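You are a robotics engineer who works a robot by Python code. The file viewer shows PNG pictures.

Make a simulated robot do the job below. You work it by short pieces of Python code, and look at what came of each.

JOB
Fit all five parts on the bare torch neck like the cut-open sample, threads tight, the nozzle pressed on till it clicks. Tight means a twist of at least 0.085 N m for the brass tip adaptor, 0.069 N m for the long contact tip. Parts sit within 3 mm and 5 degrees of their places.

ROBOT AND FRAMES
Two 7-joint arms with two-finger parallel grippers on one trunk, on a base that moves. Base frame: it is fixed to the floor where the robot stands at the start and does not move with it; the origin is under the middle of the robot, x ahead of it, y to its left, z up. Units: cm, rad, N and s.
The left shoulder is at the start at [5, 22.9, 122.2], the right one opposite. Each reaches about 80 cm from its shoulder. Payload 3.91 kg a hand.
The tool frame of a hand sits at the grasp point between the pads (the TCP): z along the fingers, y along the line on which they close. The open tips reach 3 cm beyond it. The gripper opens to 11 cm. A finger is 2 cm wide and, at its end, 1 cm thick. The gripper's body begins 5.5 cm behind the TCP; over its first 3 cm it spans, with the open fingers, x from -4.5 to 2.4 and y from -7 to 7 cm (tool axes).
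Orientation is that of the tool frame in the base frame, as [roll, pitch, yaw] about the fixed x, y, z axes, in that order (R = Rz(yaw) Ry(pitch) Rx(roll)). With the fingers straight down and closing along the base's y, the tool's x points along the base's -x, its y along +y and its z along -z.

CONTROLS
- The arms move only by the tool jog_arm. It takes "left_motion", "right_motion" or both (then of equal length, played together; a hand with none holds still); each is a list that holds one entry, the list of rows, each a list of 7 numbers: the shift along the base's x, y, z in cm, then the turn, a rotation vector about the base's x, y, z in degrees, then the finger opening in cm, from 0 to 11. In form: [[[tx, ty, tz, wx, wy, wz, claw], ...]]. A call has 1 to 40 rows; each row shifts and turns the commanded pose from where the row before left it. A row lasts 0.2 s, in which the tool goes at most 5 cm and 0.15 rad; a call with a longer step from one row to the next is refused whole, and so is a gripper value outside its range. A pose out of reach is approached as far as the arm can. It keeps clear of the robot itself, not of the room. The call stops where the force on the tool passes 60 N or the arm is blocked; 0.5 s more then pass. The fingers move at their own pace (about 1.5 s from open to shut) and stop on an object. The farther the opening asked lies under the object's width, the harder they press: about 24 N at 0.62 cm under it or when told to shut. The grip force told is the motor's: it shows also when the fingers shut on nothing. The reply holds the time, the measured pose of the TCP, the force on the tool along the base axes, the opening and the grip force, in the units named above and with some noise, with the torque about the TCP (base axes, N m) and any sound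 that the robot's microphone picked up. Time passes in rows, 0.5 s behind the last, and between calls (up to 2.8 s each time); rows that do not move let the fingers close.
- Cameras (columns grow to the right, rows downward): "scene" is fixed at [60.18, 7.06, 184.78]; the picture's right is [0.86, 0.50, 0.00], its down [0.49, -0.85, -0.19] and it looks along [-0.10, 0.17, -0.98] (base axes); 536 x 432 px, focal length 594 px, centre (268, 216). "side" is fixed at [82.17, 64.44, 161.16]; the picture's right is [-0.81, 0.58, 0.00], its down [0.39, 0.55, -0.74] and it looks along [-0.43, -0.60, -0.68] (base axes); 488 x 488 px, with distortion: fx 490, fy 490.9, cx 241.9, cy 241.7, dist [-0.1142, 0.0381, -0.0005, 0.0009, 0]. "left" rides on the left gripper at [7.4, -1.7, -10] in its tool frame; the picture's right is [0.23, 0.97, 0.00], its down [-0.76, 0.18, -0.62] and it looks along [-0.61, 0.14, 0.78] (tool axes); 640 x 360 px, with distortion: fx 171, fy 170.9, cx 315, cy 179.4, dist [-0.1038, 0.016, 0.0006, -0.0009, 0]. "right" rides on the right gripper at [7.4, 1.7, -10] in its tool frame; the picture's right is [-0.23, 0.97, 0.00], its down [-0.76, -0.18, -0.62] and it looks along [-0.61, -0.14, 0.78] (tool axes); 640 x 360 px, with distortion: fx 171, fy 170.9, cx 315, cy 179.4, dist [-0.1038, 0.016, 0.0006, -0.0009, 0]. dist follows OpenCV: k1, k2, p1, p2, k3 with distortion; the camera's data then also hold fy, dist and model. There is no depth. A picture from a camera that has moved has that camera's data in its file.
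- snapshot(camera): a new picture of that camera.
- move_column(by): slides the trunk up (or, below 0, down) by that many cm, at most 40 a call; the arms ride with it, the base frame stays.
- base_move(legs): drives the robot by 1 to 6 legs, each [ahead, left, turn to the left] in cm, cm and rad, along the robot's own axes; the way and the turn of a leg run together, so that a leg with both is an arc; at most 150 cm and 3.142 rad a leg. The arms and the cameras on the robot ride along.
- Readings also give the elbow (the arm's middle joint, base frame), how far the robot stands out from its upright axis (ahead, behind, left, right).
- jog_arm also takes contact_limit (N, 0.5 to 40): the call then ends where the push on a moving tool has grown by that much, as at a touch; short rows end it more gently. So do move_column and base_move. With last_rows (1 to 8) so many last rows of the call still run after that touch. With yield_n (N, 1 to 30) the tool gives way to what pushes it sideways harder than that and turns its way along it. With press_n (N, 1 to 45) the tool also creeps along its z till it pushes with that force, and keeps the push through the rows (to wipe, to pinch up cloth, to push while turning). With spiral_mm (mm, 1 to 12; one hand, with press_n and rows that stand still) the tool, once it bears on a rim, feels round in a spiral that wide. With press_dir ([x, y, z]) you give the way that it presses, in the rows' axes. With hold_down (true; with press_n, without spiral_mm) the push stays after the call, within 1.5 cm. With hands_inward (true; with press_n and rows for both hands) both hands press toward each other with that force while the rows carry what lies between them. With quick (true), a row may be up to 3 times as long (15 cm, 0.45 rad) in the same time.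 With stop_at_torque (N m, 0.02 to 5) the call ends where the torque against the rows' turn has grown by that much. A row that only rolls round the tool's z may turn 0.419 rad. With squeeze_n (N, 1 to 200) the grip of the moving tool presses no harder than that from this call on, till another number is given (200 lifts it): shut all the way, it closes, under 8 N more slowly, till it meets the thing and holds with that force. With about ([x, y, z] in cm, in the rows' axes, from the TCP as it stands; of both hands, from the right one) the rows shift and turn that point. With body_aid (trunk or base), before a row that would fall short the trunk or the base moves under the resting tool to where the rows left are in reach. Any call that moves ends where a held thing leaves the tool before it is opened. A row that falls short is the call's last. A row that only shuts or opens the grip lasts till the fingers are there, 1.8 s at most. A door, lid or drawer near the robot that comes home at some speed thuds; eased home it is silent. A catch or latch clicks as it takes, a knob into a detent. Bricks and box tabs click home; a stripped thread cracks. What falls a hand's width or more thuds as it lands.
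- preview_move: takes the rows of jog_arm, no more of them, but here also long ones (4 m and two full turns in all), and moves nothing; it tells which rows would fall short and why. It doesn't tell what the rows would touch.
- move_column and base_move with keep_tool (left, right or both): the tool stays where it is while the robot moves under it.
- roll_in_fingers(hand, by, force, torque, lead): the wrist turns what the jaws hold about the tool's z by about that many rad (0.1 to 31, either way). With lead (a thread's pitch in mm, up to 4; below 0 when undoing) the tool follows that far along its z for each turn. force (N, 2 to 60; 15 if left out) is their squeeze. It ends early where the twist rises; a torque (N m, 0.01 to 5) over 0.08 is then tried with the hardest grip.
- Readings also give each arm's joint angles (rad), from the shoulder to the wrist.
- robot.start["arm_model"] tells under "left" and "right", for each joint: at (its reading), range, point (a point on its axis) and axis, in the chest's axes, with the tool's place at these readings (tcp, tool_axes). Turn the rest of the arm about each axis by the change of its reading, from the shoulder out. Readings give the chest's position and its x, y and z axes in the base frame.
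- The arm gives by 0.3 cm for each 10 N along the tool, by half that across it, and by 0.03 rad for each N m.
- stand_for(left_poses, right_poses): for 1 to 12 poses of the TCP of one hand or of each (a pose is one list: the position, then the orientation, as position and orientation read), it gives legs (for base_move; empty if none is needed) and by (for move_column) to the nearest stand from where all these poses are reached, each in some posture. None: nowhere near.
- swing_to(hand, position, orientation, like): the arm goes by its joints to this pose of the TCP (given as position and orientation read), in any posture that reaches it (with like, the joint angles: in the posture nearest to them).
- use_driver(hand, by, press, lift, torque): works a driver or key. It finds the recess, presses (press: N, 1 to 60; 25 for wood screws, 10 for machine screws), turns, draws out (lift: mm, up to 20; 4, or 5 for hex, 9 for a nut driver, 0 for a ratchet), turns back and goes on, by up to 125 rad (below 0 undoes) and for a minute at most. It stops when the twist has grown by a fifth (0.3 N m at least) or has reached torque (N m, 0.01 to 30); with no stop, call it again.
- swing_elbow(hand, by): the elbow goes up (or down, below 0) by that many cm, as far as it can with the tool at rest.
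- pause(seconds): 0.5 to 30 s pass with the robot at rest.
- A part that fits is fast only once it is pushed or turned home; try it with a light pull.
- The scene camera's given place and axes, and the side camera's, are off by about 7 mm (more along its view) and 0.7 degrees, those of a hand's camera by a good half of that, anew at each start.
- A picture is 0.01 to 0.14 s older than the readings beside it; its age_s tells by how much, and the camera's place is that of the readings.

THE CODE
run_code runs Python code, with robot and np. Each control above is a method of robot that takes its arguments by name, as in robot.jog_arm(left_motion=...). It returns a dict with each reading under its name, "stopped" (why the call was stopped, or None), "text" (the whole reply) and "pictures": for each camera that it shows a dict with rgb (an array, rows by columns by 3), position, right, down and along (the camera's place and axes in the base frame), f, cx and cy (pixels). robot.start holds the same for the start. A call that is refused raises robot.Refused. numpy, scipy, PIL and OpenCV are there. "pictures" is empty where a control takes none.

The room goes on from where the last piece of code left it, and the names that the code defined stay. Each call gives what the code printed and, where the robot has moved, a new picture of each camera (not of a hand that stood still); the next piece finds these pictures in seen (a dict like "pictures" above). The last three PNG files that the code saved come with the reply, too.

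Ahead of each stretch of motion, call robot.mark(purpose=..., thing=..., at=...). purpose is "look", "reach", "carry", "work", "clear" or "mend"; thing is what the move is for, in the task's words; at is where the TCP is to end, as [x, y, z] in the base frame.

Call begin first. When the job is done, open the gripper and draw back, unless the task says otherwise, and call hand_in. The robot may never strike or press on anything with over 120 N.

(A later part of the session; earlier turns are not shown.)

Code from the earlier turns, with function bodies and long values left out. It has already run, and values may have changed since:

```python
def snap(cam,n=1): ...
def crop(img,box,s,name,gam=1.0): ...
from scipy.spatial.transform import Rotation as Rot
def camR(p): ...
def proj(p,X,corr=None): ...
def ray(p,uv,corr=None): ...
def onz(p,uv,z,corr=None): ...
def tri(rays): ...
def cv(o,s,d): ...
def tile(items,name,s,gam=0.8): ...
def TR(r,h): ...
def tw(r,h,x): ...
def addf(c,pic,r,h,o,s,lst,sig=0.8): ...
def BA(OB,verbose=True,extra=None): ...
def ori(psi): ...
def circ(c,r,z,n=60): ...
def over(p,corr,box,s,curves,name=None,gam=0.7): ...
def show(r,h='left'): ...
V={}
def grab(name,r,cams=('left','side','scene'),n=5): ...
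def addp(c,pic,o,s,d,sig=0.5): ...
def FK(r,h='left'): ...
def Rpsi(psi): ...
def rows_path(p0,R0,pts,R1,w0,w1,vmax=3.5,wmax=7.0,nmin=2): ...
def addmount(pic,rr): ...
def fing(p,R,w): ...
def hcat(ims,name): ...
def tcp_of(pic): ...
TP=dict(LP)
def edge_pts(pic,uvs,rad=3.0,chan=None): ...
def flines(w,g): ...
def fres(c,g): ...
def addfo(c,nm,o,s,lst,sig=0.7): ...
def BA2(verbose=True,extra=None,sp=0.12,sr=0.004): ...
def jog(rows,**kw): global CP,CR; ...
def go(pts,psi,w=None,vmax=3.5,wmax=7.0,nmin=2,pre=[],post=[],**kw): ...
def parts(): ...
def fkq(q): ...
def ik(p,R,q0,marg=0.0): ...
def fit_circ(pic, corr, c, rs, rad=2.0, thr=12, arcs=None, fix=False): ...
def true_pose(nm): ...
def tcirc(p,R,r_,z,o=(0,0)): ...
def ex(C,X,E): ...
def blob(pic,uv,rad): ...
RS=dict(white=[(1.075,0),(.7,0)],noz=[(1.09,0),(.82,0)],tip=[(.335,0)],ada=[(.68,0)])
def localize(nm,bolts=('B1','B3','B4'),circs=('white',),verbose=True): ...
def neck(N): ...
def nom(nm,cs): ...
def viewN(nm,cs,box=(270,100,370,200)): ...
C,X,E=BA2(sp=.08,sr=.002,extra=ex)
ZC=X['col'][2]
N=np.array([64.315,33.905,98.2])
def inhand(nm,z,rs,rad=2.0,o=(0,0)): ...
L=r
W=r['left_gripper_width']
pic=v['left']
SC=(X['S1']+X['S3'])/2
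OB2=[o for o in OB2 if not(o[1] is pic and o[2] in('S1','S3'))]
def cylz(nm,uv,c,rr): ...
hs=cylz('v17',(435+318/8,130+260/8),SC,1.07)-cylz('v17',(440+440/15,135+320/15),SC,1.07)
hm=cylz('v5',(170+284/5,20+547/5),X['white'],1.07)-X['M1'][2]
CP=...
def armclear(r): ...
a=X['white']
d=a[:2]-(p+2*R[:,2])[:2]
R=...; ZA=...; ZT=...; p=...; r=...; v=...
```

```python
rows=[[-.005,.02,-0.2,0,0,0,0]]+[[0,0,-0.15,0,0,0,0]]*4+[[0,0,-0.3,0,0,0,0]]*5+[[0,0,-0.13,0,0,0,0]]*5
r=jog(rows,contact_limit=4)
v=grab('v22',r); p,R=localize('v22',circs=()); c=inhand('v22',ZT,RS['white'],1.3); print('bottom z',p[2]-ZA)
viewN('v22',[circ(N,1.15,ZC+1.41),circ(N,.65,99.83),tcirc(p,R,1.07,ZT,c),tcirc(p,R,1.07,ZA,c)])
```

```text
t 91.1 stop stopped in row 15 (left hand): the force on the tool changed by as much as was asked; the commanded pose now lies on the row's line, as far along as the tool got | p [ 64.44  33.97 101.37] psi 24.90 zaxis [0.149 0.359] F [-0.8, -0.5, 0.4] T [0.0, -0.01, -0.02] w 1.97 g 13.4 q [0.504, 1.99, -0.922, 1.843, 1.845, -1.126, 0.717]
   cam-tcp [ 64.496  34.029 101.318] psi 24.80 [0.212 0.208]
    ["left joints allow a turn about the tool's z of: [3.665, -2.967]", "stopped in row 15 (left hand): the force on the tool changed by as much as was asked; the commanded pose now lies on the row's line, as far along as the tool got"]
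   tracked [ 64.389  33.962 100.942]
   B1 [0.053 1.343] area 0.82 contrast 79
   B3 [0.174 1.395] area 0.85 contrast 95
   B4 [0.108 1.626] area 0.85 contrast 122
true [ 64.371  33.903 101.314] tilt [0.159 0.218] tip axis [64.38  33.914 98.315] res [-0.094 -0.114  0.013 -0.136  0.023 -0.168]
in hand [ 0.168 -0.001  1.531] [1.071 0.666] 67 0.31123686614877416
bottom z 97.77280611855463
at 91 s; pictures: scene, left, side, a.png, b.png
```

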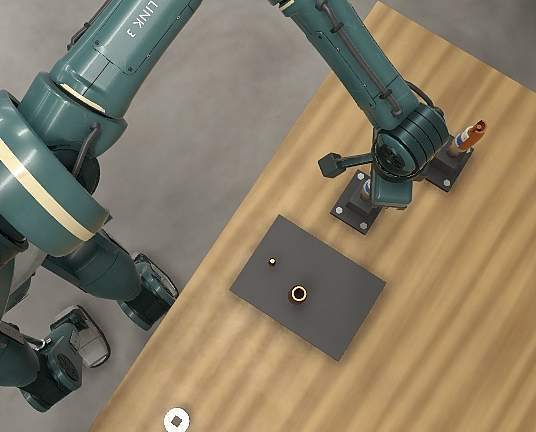

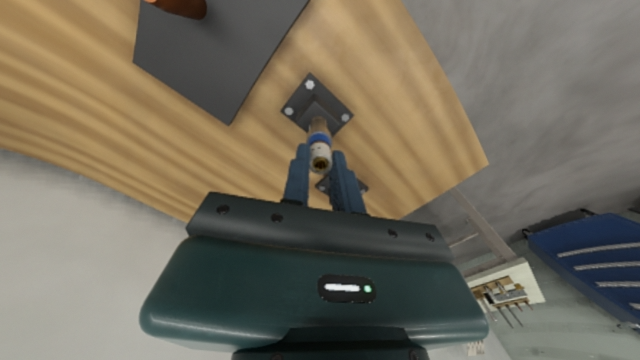

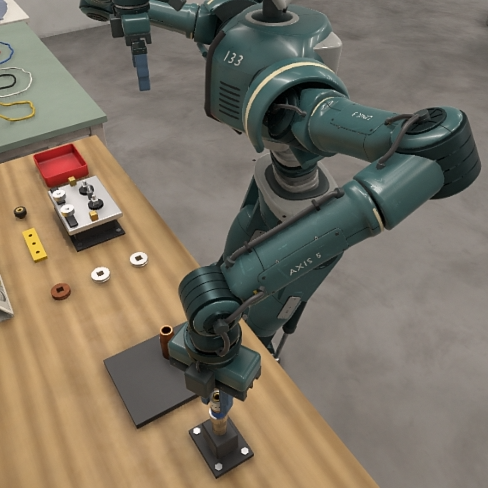

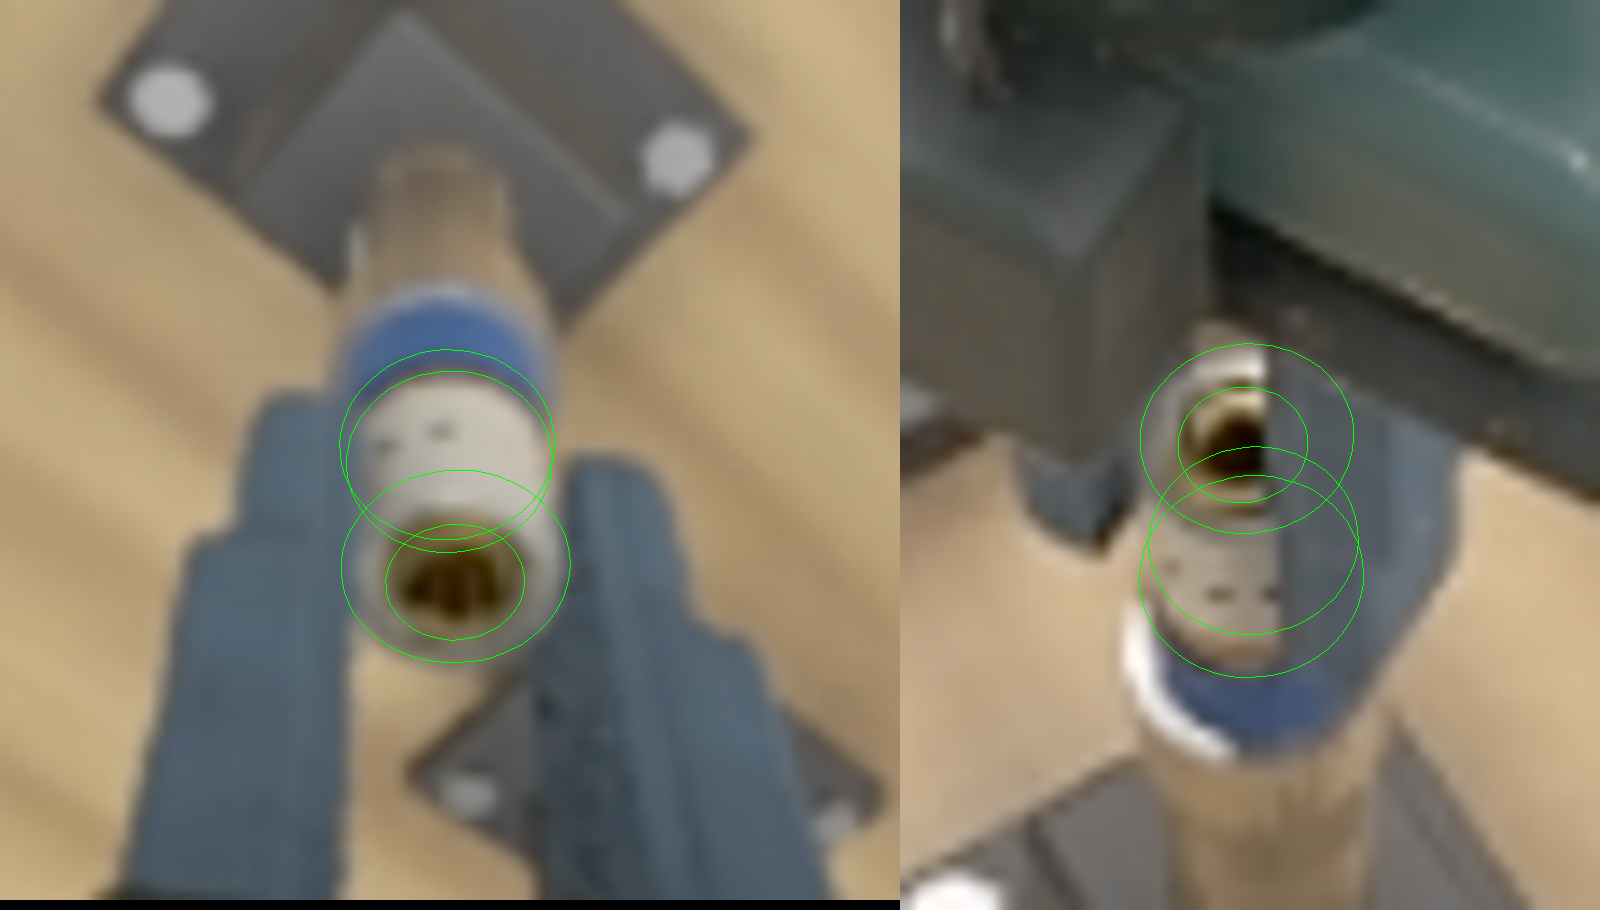

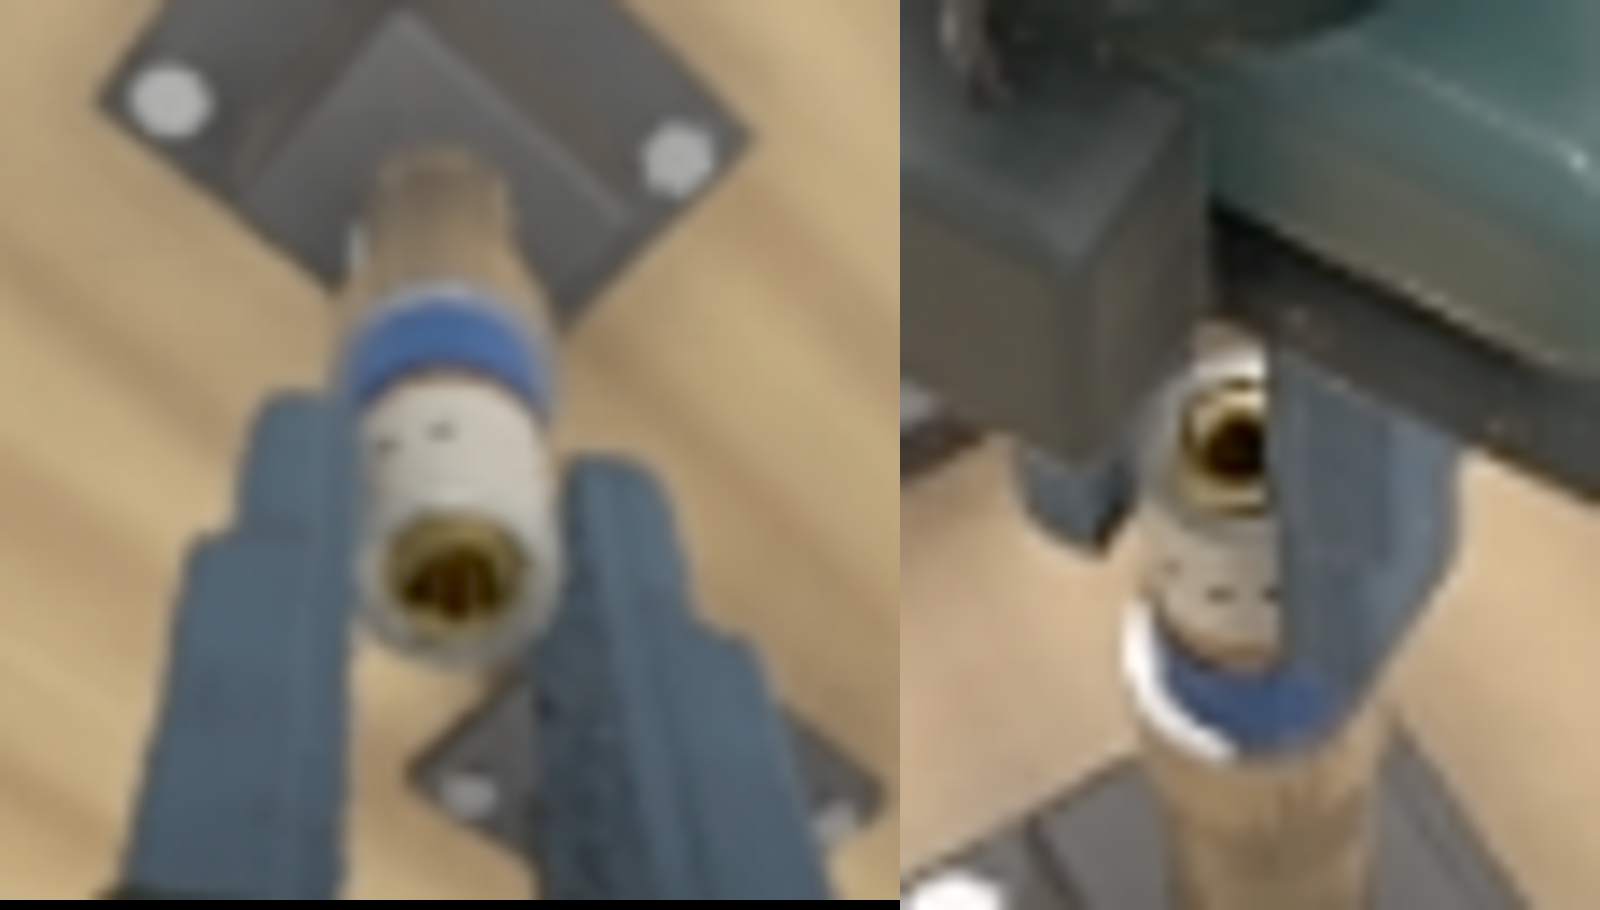

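```python
CP[2]=101.28
robot.mark(purpose='clear',thing='white gas diffuser',at=[N[0],N[1],104.2])
r=jog([[0,0,0,0,0,0,3.2],[0,0,.6,0,0,0,3.2],[0,0,1.2,0,0,0,3.2],[0,-.1,1.1,0,0,0,3.2]])
v=grab('v23',r,('scene',),3); a=X['tip']
c,R_,n,e=fit_circ(v['scene'],C['scene'],a,RS['tip'],1.2); print('tip by scene cam',c-a,R_,n,e)
if n>40 and np.linalg.norm(c-a)<.2:
    robot.mark(purpose='reach',thing='long contact tip',at=[a[0],a[1],89.7])
    r=go([[61,27,105],[a[0],a[1],100],[a[0],a[1],92.4]],25,3.2,vmax=4.2)
    v=grab('v24',r); armclear(r)
    over(v['left'],C['left'],(200,40,440,220),6,parts()[5:],'a.png')
    over(v['side'],C['side'],(135,315,255,435),10,[circ(N,1.15,ZC+1.41),circ(N,.675,99.83)],'b.png')
```

```text
t 92.6 stop None | p [ 64.49  33.88 104.27] psi 24.90 zaxis [0.149 0.359] F [0.1, 0.5, 0.1] T [-0.01, 0.01, -0.03] w 3.2 g 0.0 q [0.527, 2.03, -0.874, 1.85, 1.883, -1.194, 0.705]
   cam-tcp [ 64.31   33.843 104.061] psi 24.78 [0.224 0.355]
    ["left joints allow a turn about the tool's z of: [3.665, -2.967]"]
   tracked [ 64.389  33.862 104.18 ]
tip by scene cam [ 0.009 -0.048  0.   ] [0.332] 48 0.0037727140124245097
t 95.1 stop None | p [56.45 17.3  92.43] psi 24.90 zaxis [0.149 0.359] F [-0.3, 0.1, -0.7] T [0.02, 0.01, 0.0] w 3.2 g 0.1 q [0.257, 1.733, -0.796, 2.328, 1.295, -1.08, 1.532]
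   cam-tcp [56.415 17.384 92.321] psi 24.86 [0.348 0.199]
    ["left joints allow a turn about the tool's z of: [4.538, -1.396]"]
   tracked [56.375 17.382 92.4  ]
elbow [ 42.8   39.58 126.27] forearm axis to neck top 19.9, sample top 33.9
at 95 s; pictures: scene, left, side, a.png, b.png
```

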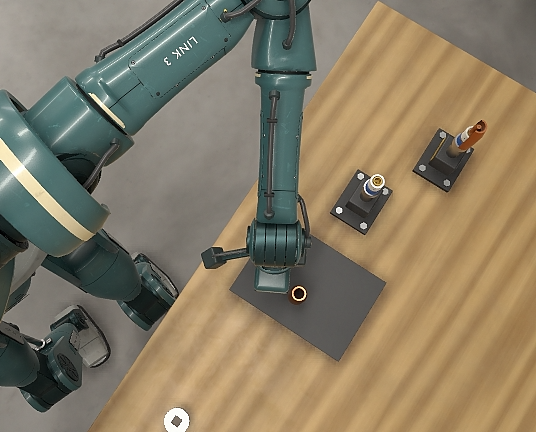

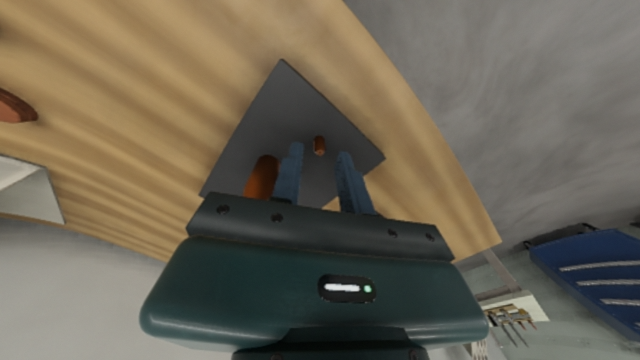

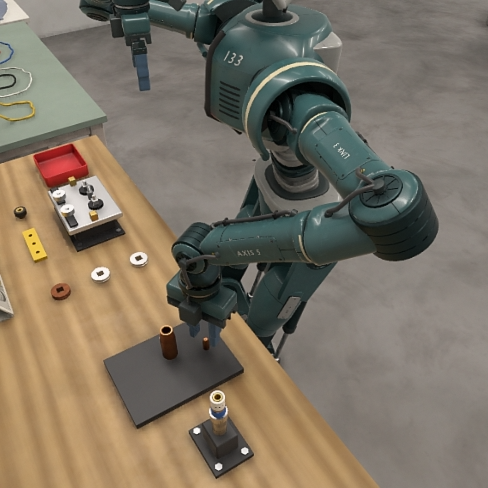

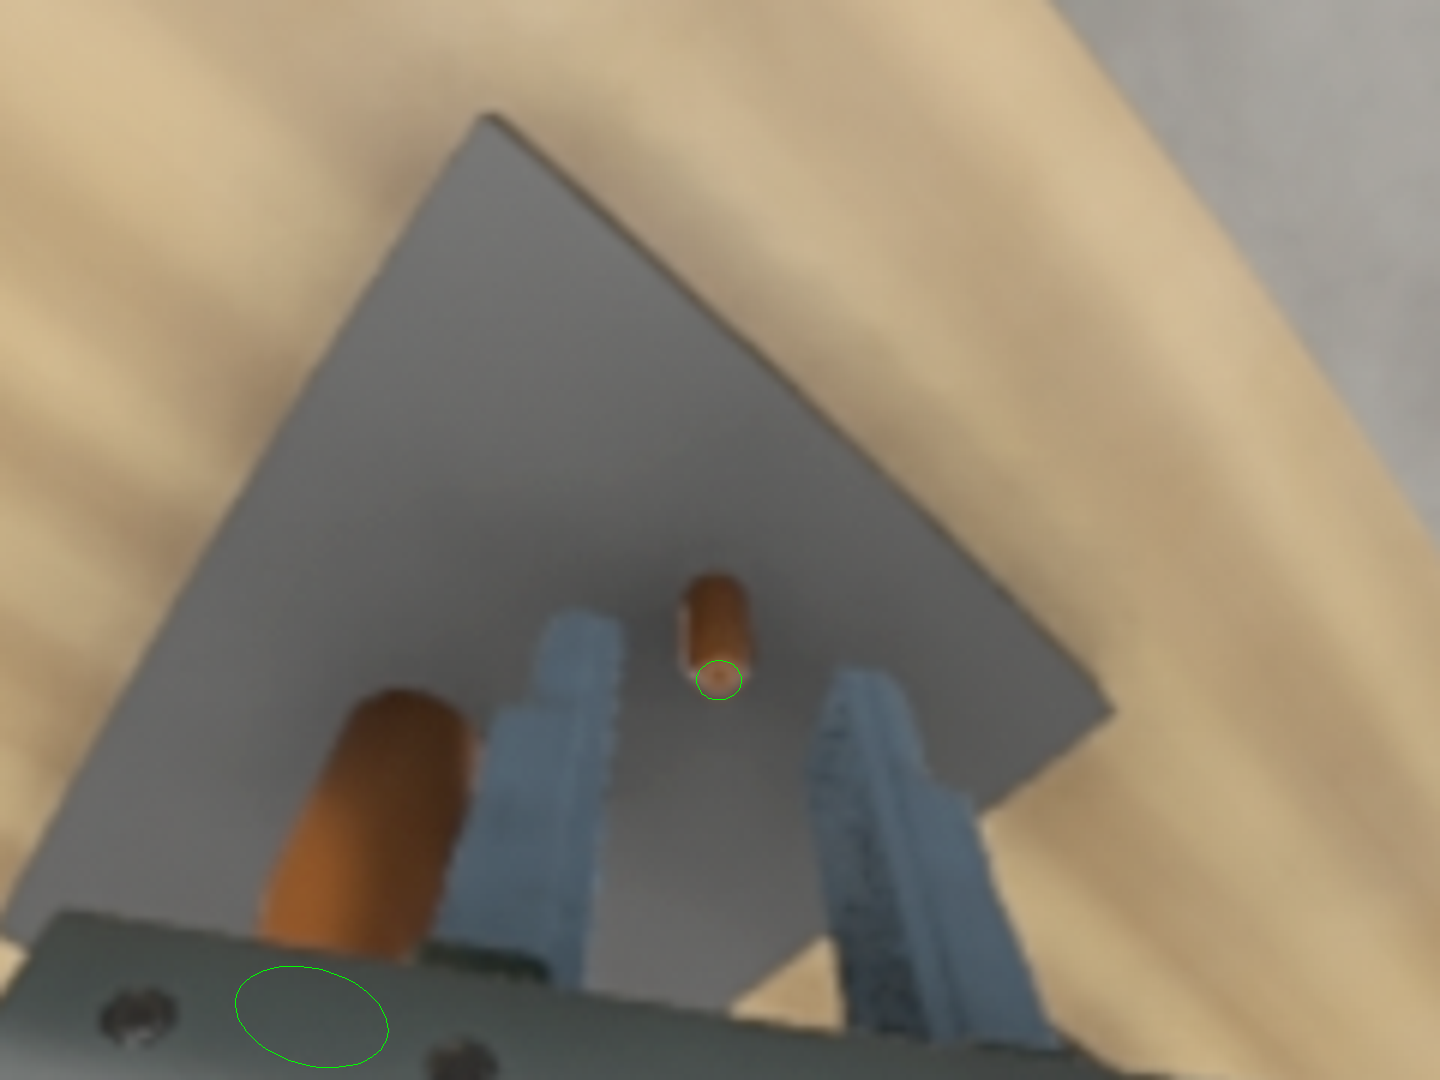

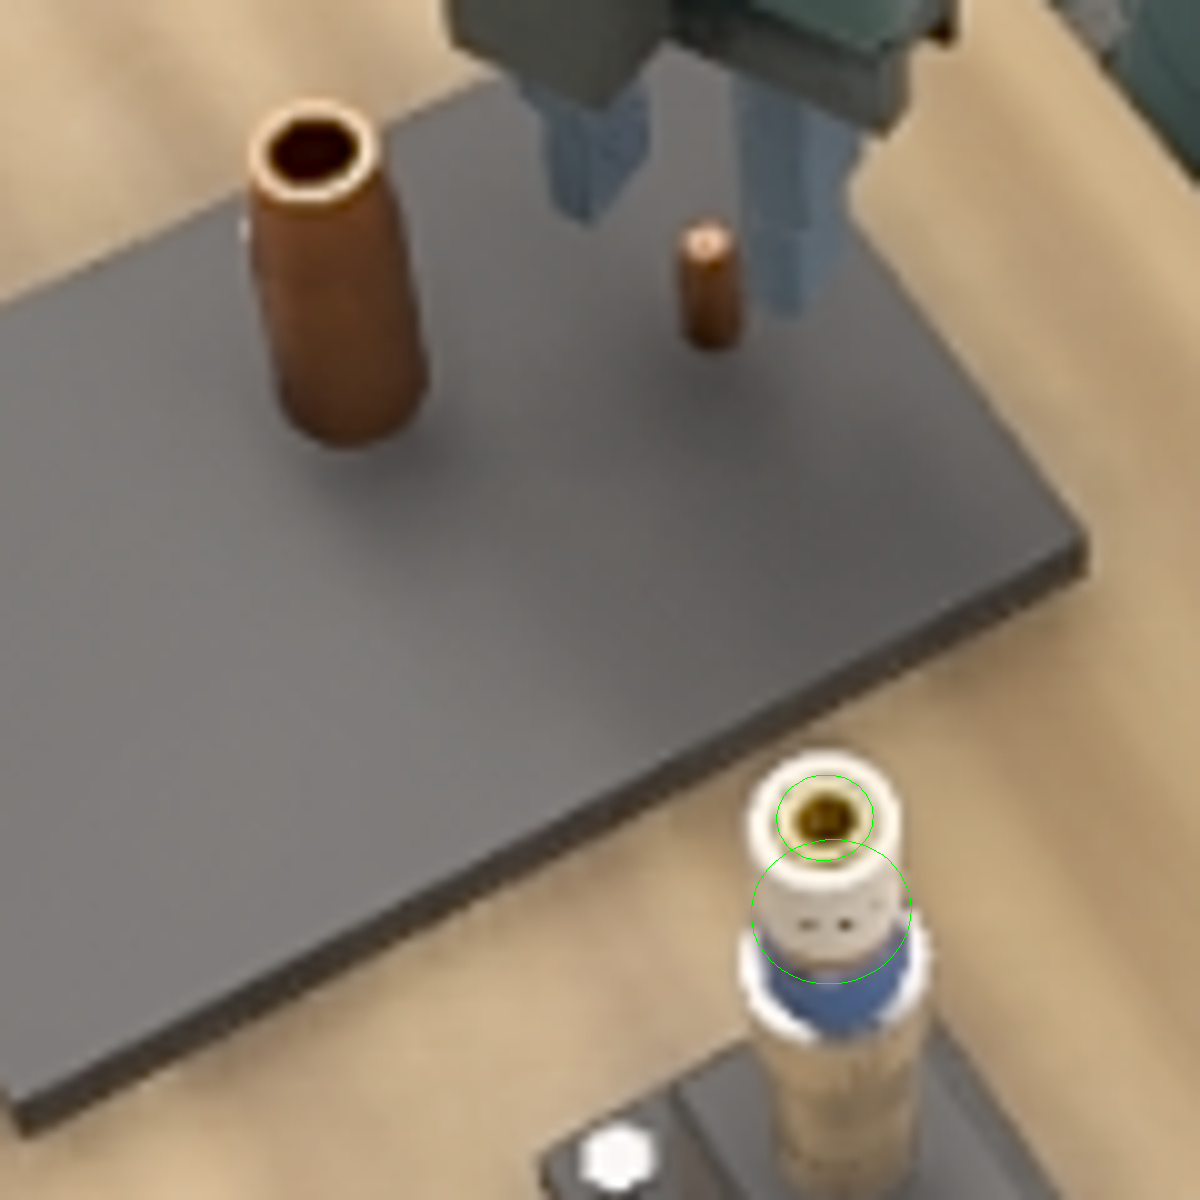

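```python
a=X['tip']; CR=Rot.from_matrix([tcp_of(v['left'])[1],TR(r,'left')[1],true_pose('v22')[1]]).mean().as_matrix()
r=go([[a[0]-.06,a[1]-.02,89.7]],25,2.4,vmax=1.2)
v=grab('v25',r); p,R=tcp_of(v['left']); ZT=(p[2]+r['left_position'][2]-.05)/2-a[2]
c=inhand('v25',ZT,RS['tip'],1.5)
q=dict(TP); q['rgb']=v['left']['rgb']
hcat([over(q,C['left'],(290,130,350,190),14,[circ([0,0],.335,ZT),circ([0,0],.56,ZT+2.72)]),over(v['side'],C['side'],(180,315,235,365),14,fing(p,R,2.4))],'a.png')
```

```text
t 96.4 stop None | p [56.5  17.36 89.94] psi 25.53 zaxis [-0.044 -0.44 ] F [0.3, 0.4, 0.2] T [-0.01, 0.01, 0.0] w 2.37 g 0.2 q [0.22, 1.672, -0.831, 2.281, 1.229, -1.044, 1.543]
   cam-tcp [56.387 17.331 89.678] psi 25.29 [-0.123 -0.469]
    ["left joints allow a turn about the tool's z of: [4.538, -1.396]"]
   tracked [56.315 17.362 89.7  ]
in hand [0.001 0.014 0.888] [0.336] 46 0.10033835272184508
at 96 s; pictures: scene, left, side, a.png
```

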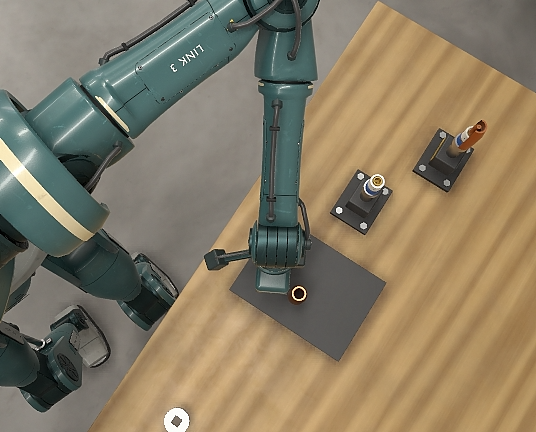

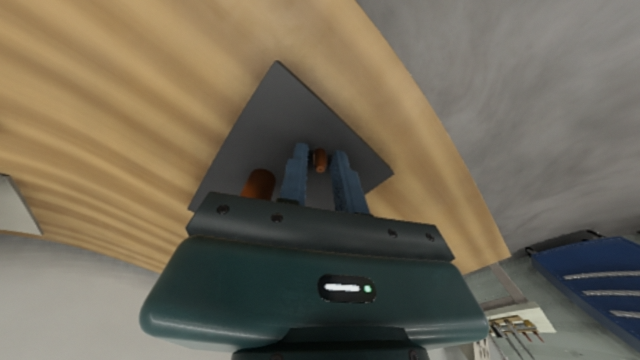

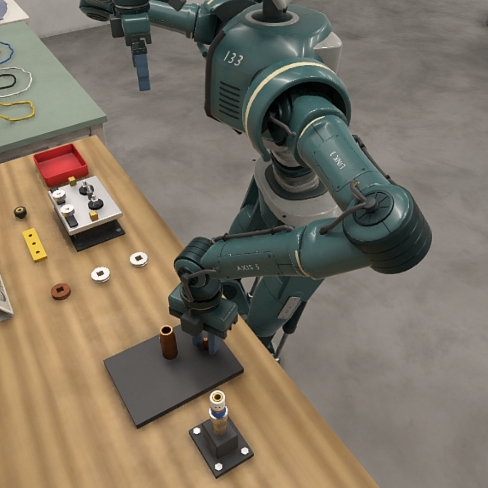

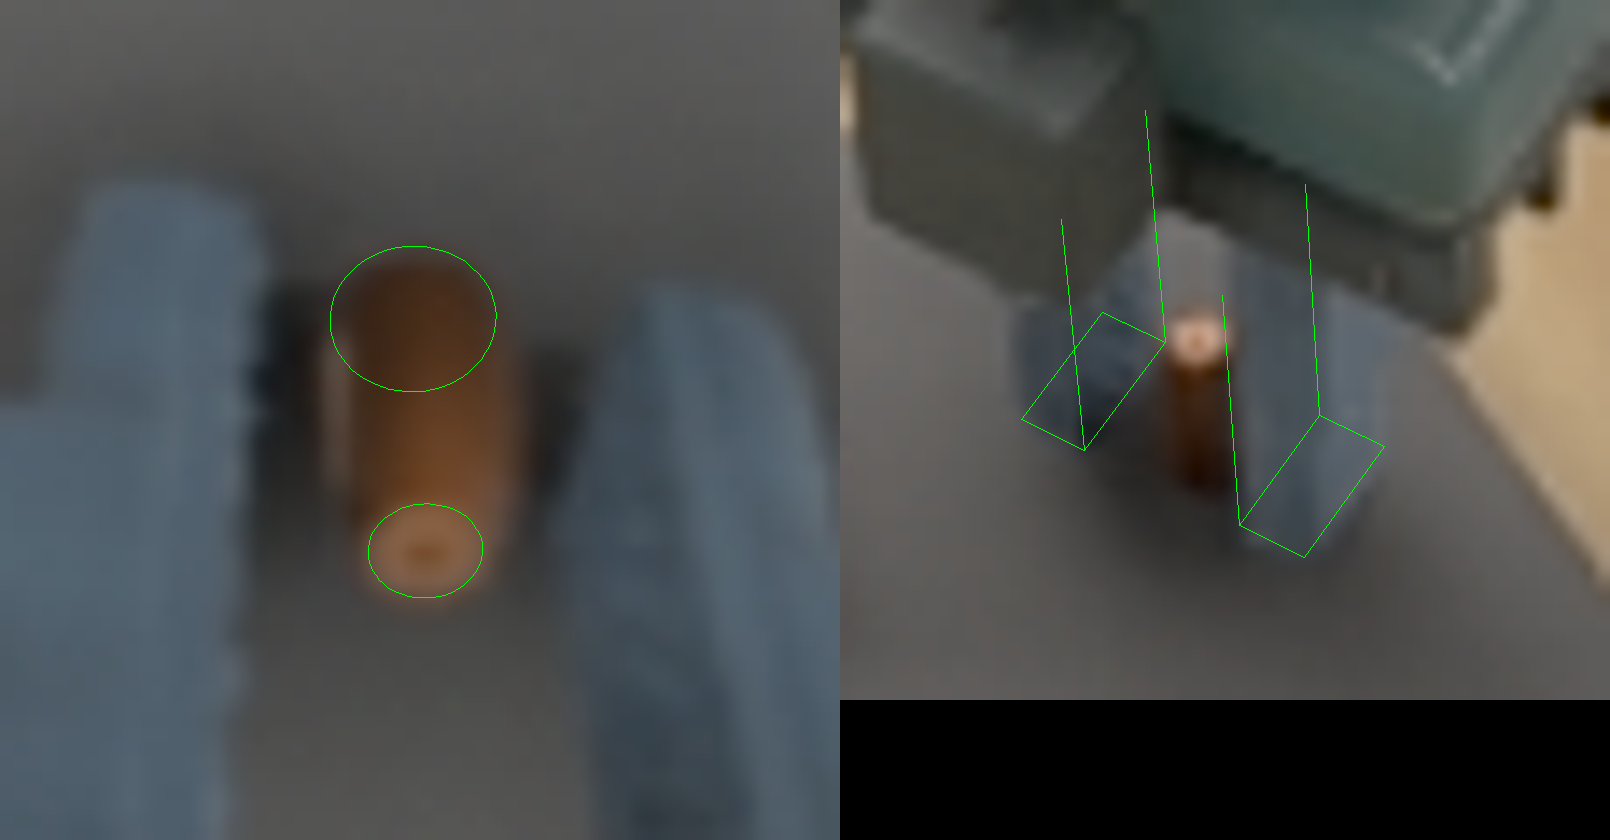

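```python
r=jog([[0,0,0,0,0,0,0]],squeeze_n=20)
v=grab('v26',r,('left',)); c=inhand('v26',ZT,RS['tip'],1.5); ZA=ZT+2.72
if .8<r['left_gripper_width']<1.3 and np.linalg.norm(c[:2])<.15:
    robot.mark(purpose='carry',thing='long contact tip',at=[N[0],N[1],103.8])
    CR=Rot.from_rotvec(np.radians([-.24,.1,.2])).as_matrix()@CR; print('assumed tilt',np.degrees(CR[:2,2]))
    t=N[:2]-(Rpsi(25)@[c[0],0,0])[:2]
    pre=[[0,0,.3,0,0,0,0],[0,0,.6,0,0,0,0],[0,0,.9,0,0,0,0]]
    rows,_=rows_path(CP+[0,0,1.8],CR,[[CP[0],CP[1],99],[61,28,107.5],[t[0],t[1],107.2],[t[0],t[1],105.7]],Rpsi(25),0,0,4.3)
    r=jog(pre+rows+[[0,0,-.25,0,0,0,0],[0,0,-.15,0,0,0,0]])
    v=grab('v27',r); p,R=localize('v27',circs=()); c=inhand('v27',ZT,RS['tip'],1.3)
    viewN('v27',[circ(N,1.07,99.78),circ(N,.41,99.83),tcirc(p,R,.335,ZT,c),tcirc(p,R,.56,ZA,c)])
```

```text
t 97.4 stop None | p [56.5  17.36 89.95] psi 25.19 zaxis [-0.15  -0.488] F [-0.4, -0.4, -0.4] T [0.02, 0.02, -0.01] w 1.06 g 18.3 q [0.22, 1.674, -0.831, 2.281, 1.229, -1.044, 1.541]
   cam-tcp [56.345 17.365 89.677] psi 25.10 [ 0.001 -0.395]
    ['left_mean force: [-0.18, -0.01, 0.31]', "left joints allow a turn about the tool's z of: [4.538, -1.396]"]
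   tracked [56.315 17.362 89.7  ]
in hand [ 0.021 -0.024  0.888] [0.334] 39 0.0951169225254368
assumed tilt [-0.1  -0.24]
t 100.7 stop None | p [ 64.35  33.93 105.39] psi 25.07 zaxis [-0.246 -0.014] F [0.3, -0.9, 0.7] T [-0.01, 0.01, 0.0] w 1.06 g 18.5 q [0.51, 2.047, -0.841, 1.836, 1.918, -1.218, 0.689]
   cam-tcp [ 64.337  33.995 105.298] psi 25.14 [-0.142  0.044]
    ["left joints allow a turn about the tool's z of: [3.665, -2.967]"]
   tracked [ 64.334  33.914 105.3  ]
   B1 [0.419 0.371] area 0.82 contrast 87
   B3 [0.462 0.384] area 0.82 contrast 82
   B4 [0.431 0.507] area 0.84 contrast 123
true [ 64.339  33.923 105.303] tilt [-0.178 -0.002] tip axis [ 64.33   33.923 102.303] res [-0.081 -0.02  -0.053 -0.013 -0.028 -0.089]
in hand [ 0.03  -0.002  0.888] [0.334] 27 0.18411050151021457
at 101 s; pictures: scene, left, side, a.png, b.png
```

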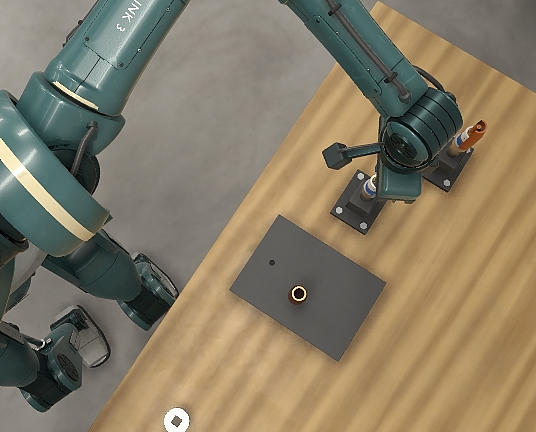

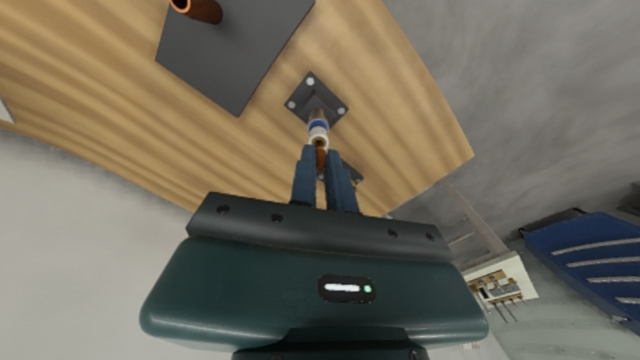

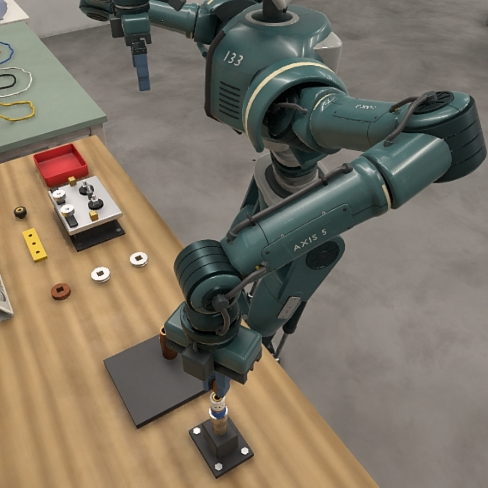

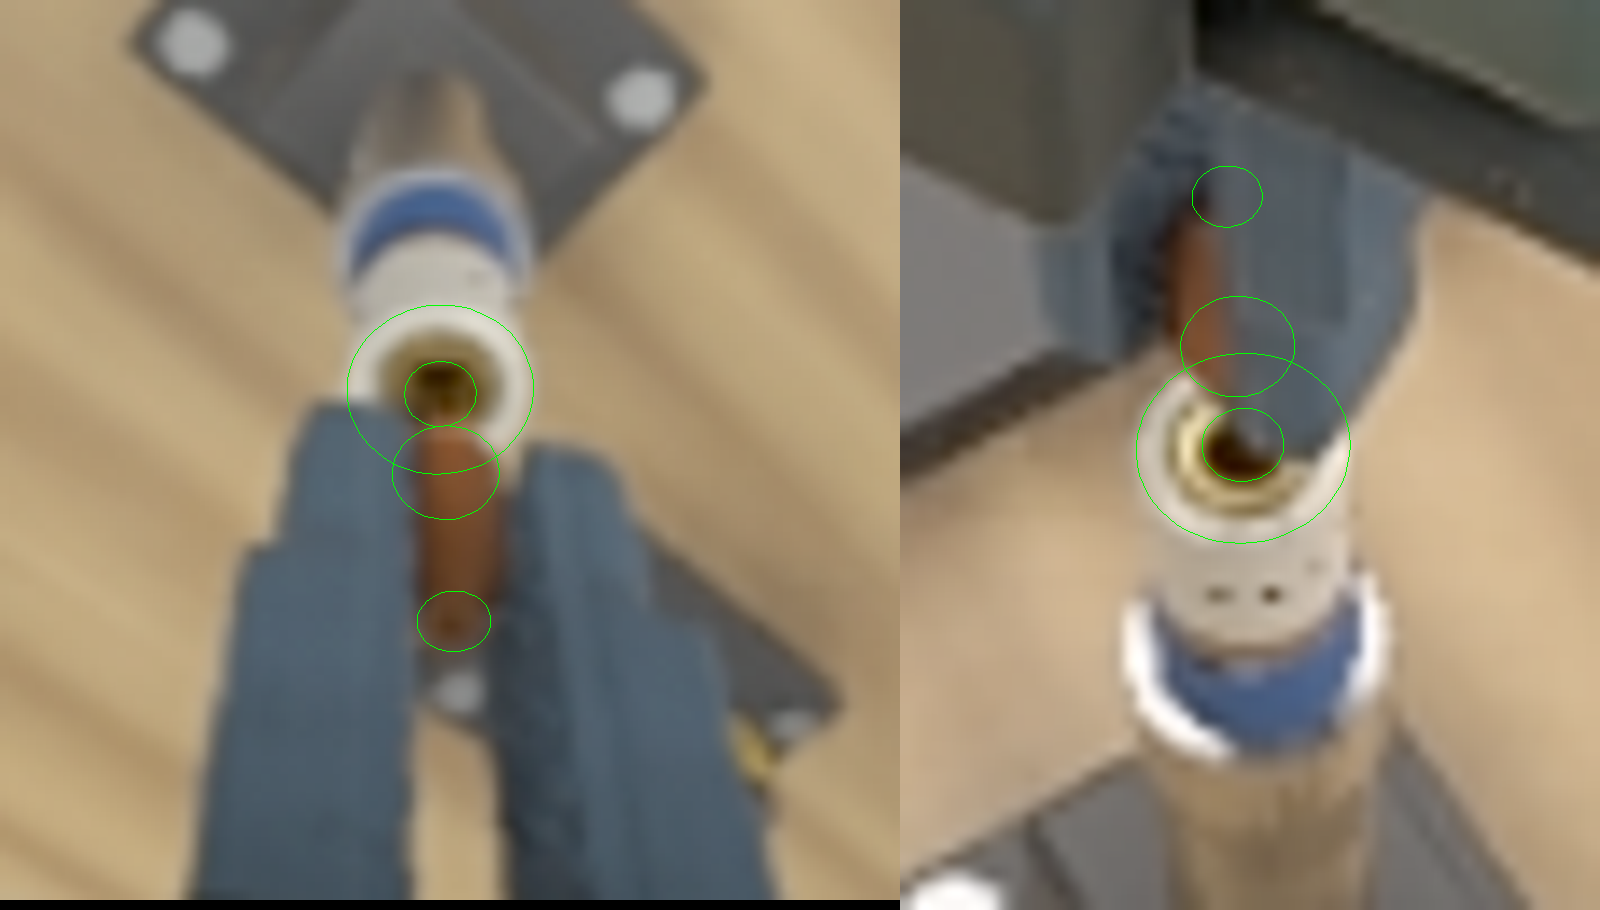

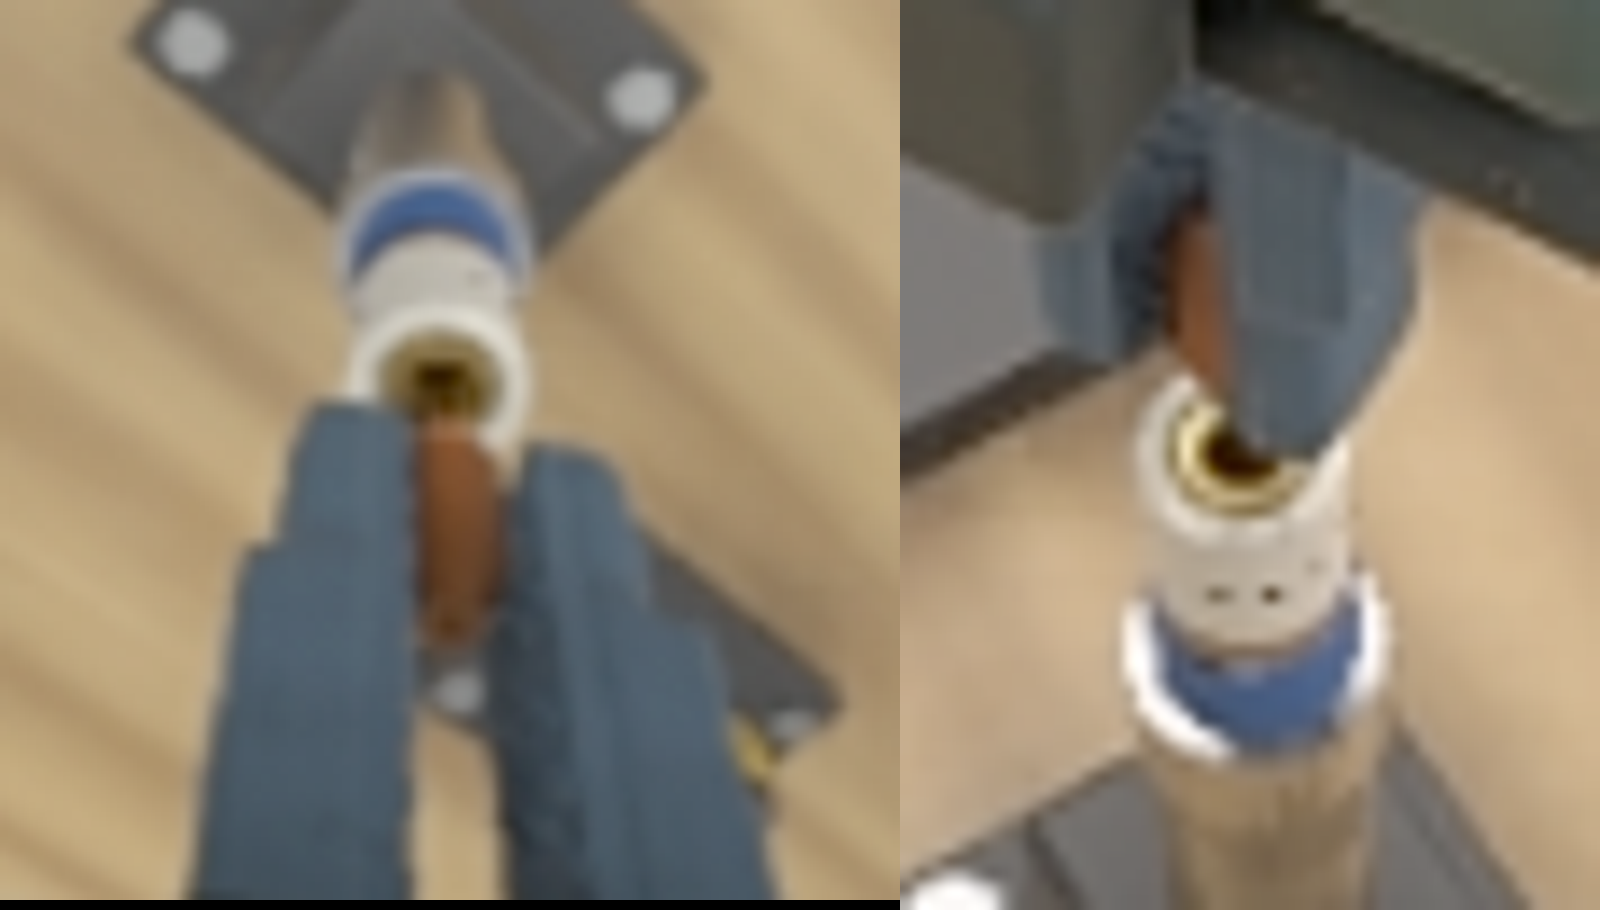

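```python
rows=[[0,0,-0.25,0,0,0,0]]*2+[[0,0,-0.12,0,0,0,0]]*13
r=jog(rows,contact_limit=3)
v=grab('v28',r); p,R=localize('v28',circs=()); c=inhand('v28',ZT,RS['tip'],1.3); print('shoulder z',p[2]-ZA)
viewN('v28',[circ(N,1.07,99.78),tcirc(p,R,.335,ZT,c),tcirc(p,R,.56,ZA,c)])
```

```text
t 103.7 stop stopped in row 13 (left hand): the force on the tool changed by as much as was asked; the commanded pose now lies on the row's line, as far along as the tool got | p [ 64.37  33.86 103.82] psi 25.19 zaxis [-0.246 -0.015] F [0.5, 0.3, 1.1] T [0.01, -0.04, 0.02] w 1.1 g 18.6 q [0.501, 2.026, -0.869, 1.84, 1.897, -1.18, 0.698]
   cam-tcp [ 64.309  33.949 103.647] psi 25.04 [-0.175 -0.048]
    ["left joints allow a turn about the tool's z of: [3.665, -2.967]", "stopped in row 13 (left hand): the force on the tool changed by as much as was asked; the commanded pose now lies on the row's line, as far along as the tool got"]
   tracked [ 64.334  33.914 103.24 ]
   B1 [ 0.111 -0.113] area 0.82 contrast 85
   B3 [ 0.21  -0.215] area 0.80 contrast 83
   B4 [ 0.176 -0.145] area 0.83 contrast 111
true [ 64.342  33.936 103.658] tilt [-0.191 -0.033] tip axis [ 64.332  33.934 100.658] res [ 0.03   0.013 -0.06   0.069  0.011  0.006]
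in hand [ 0.059 -0.011  0.888] [0.324] 37 0.1854797769049377
shoulder z 100.05020927892137
at 104 s; pictures: scene, left, side, a.png, b.png
```

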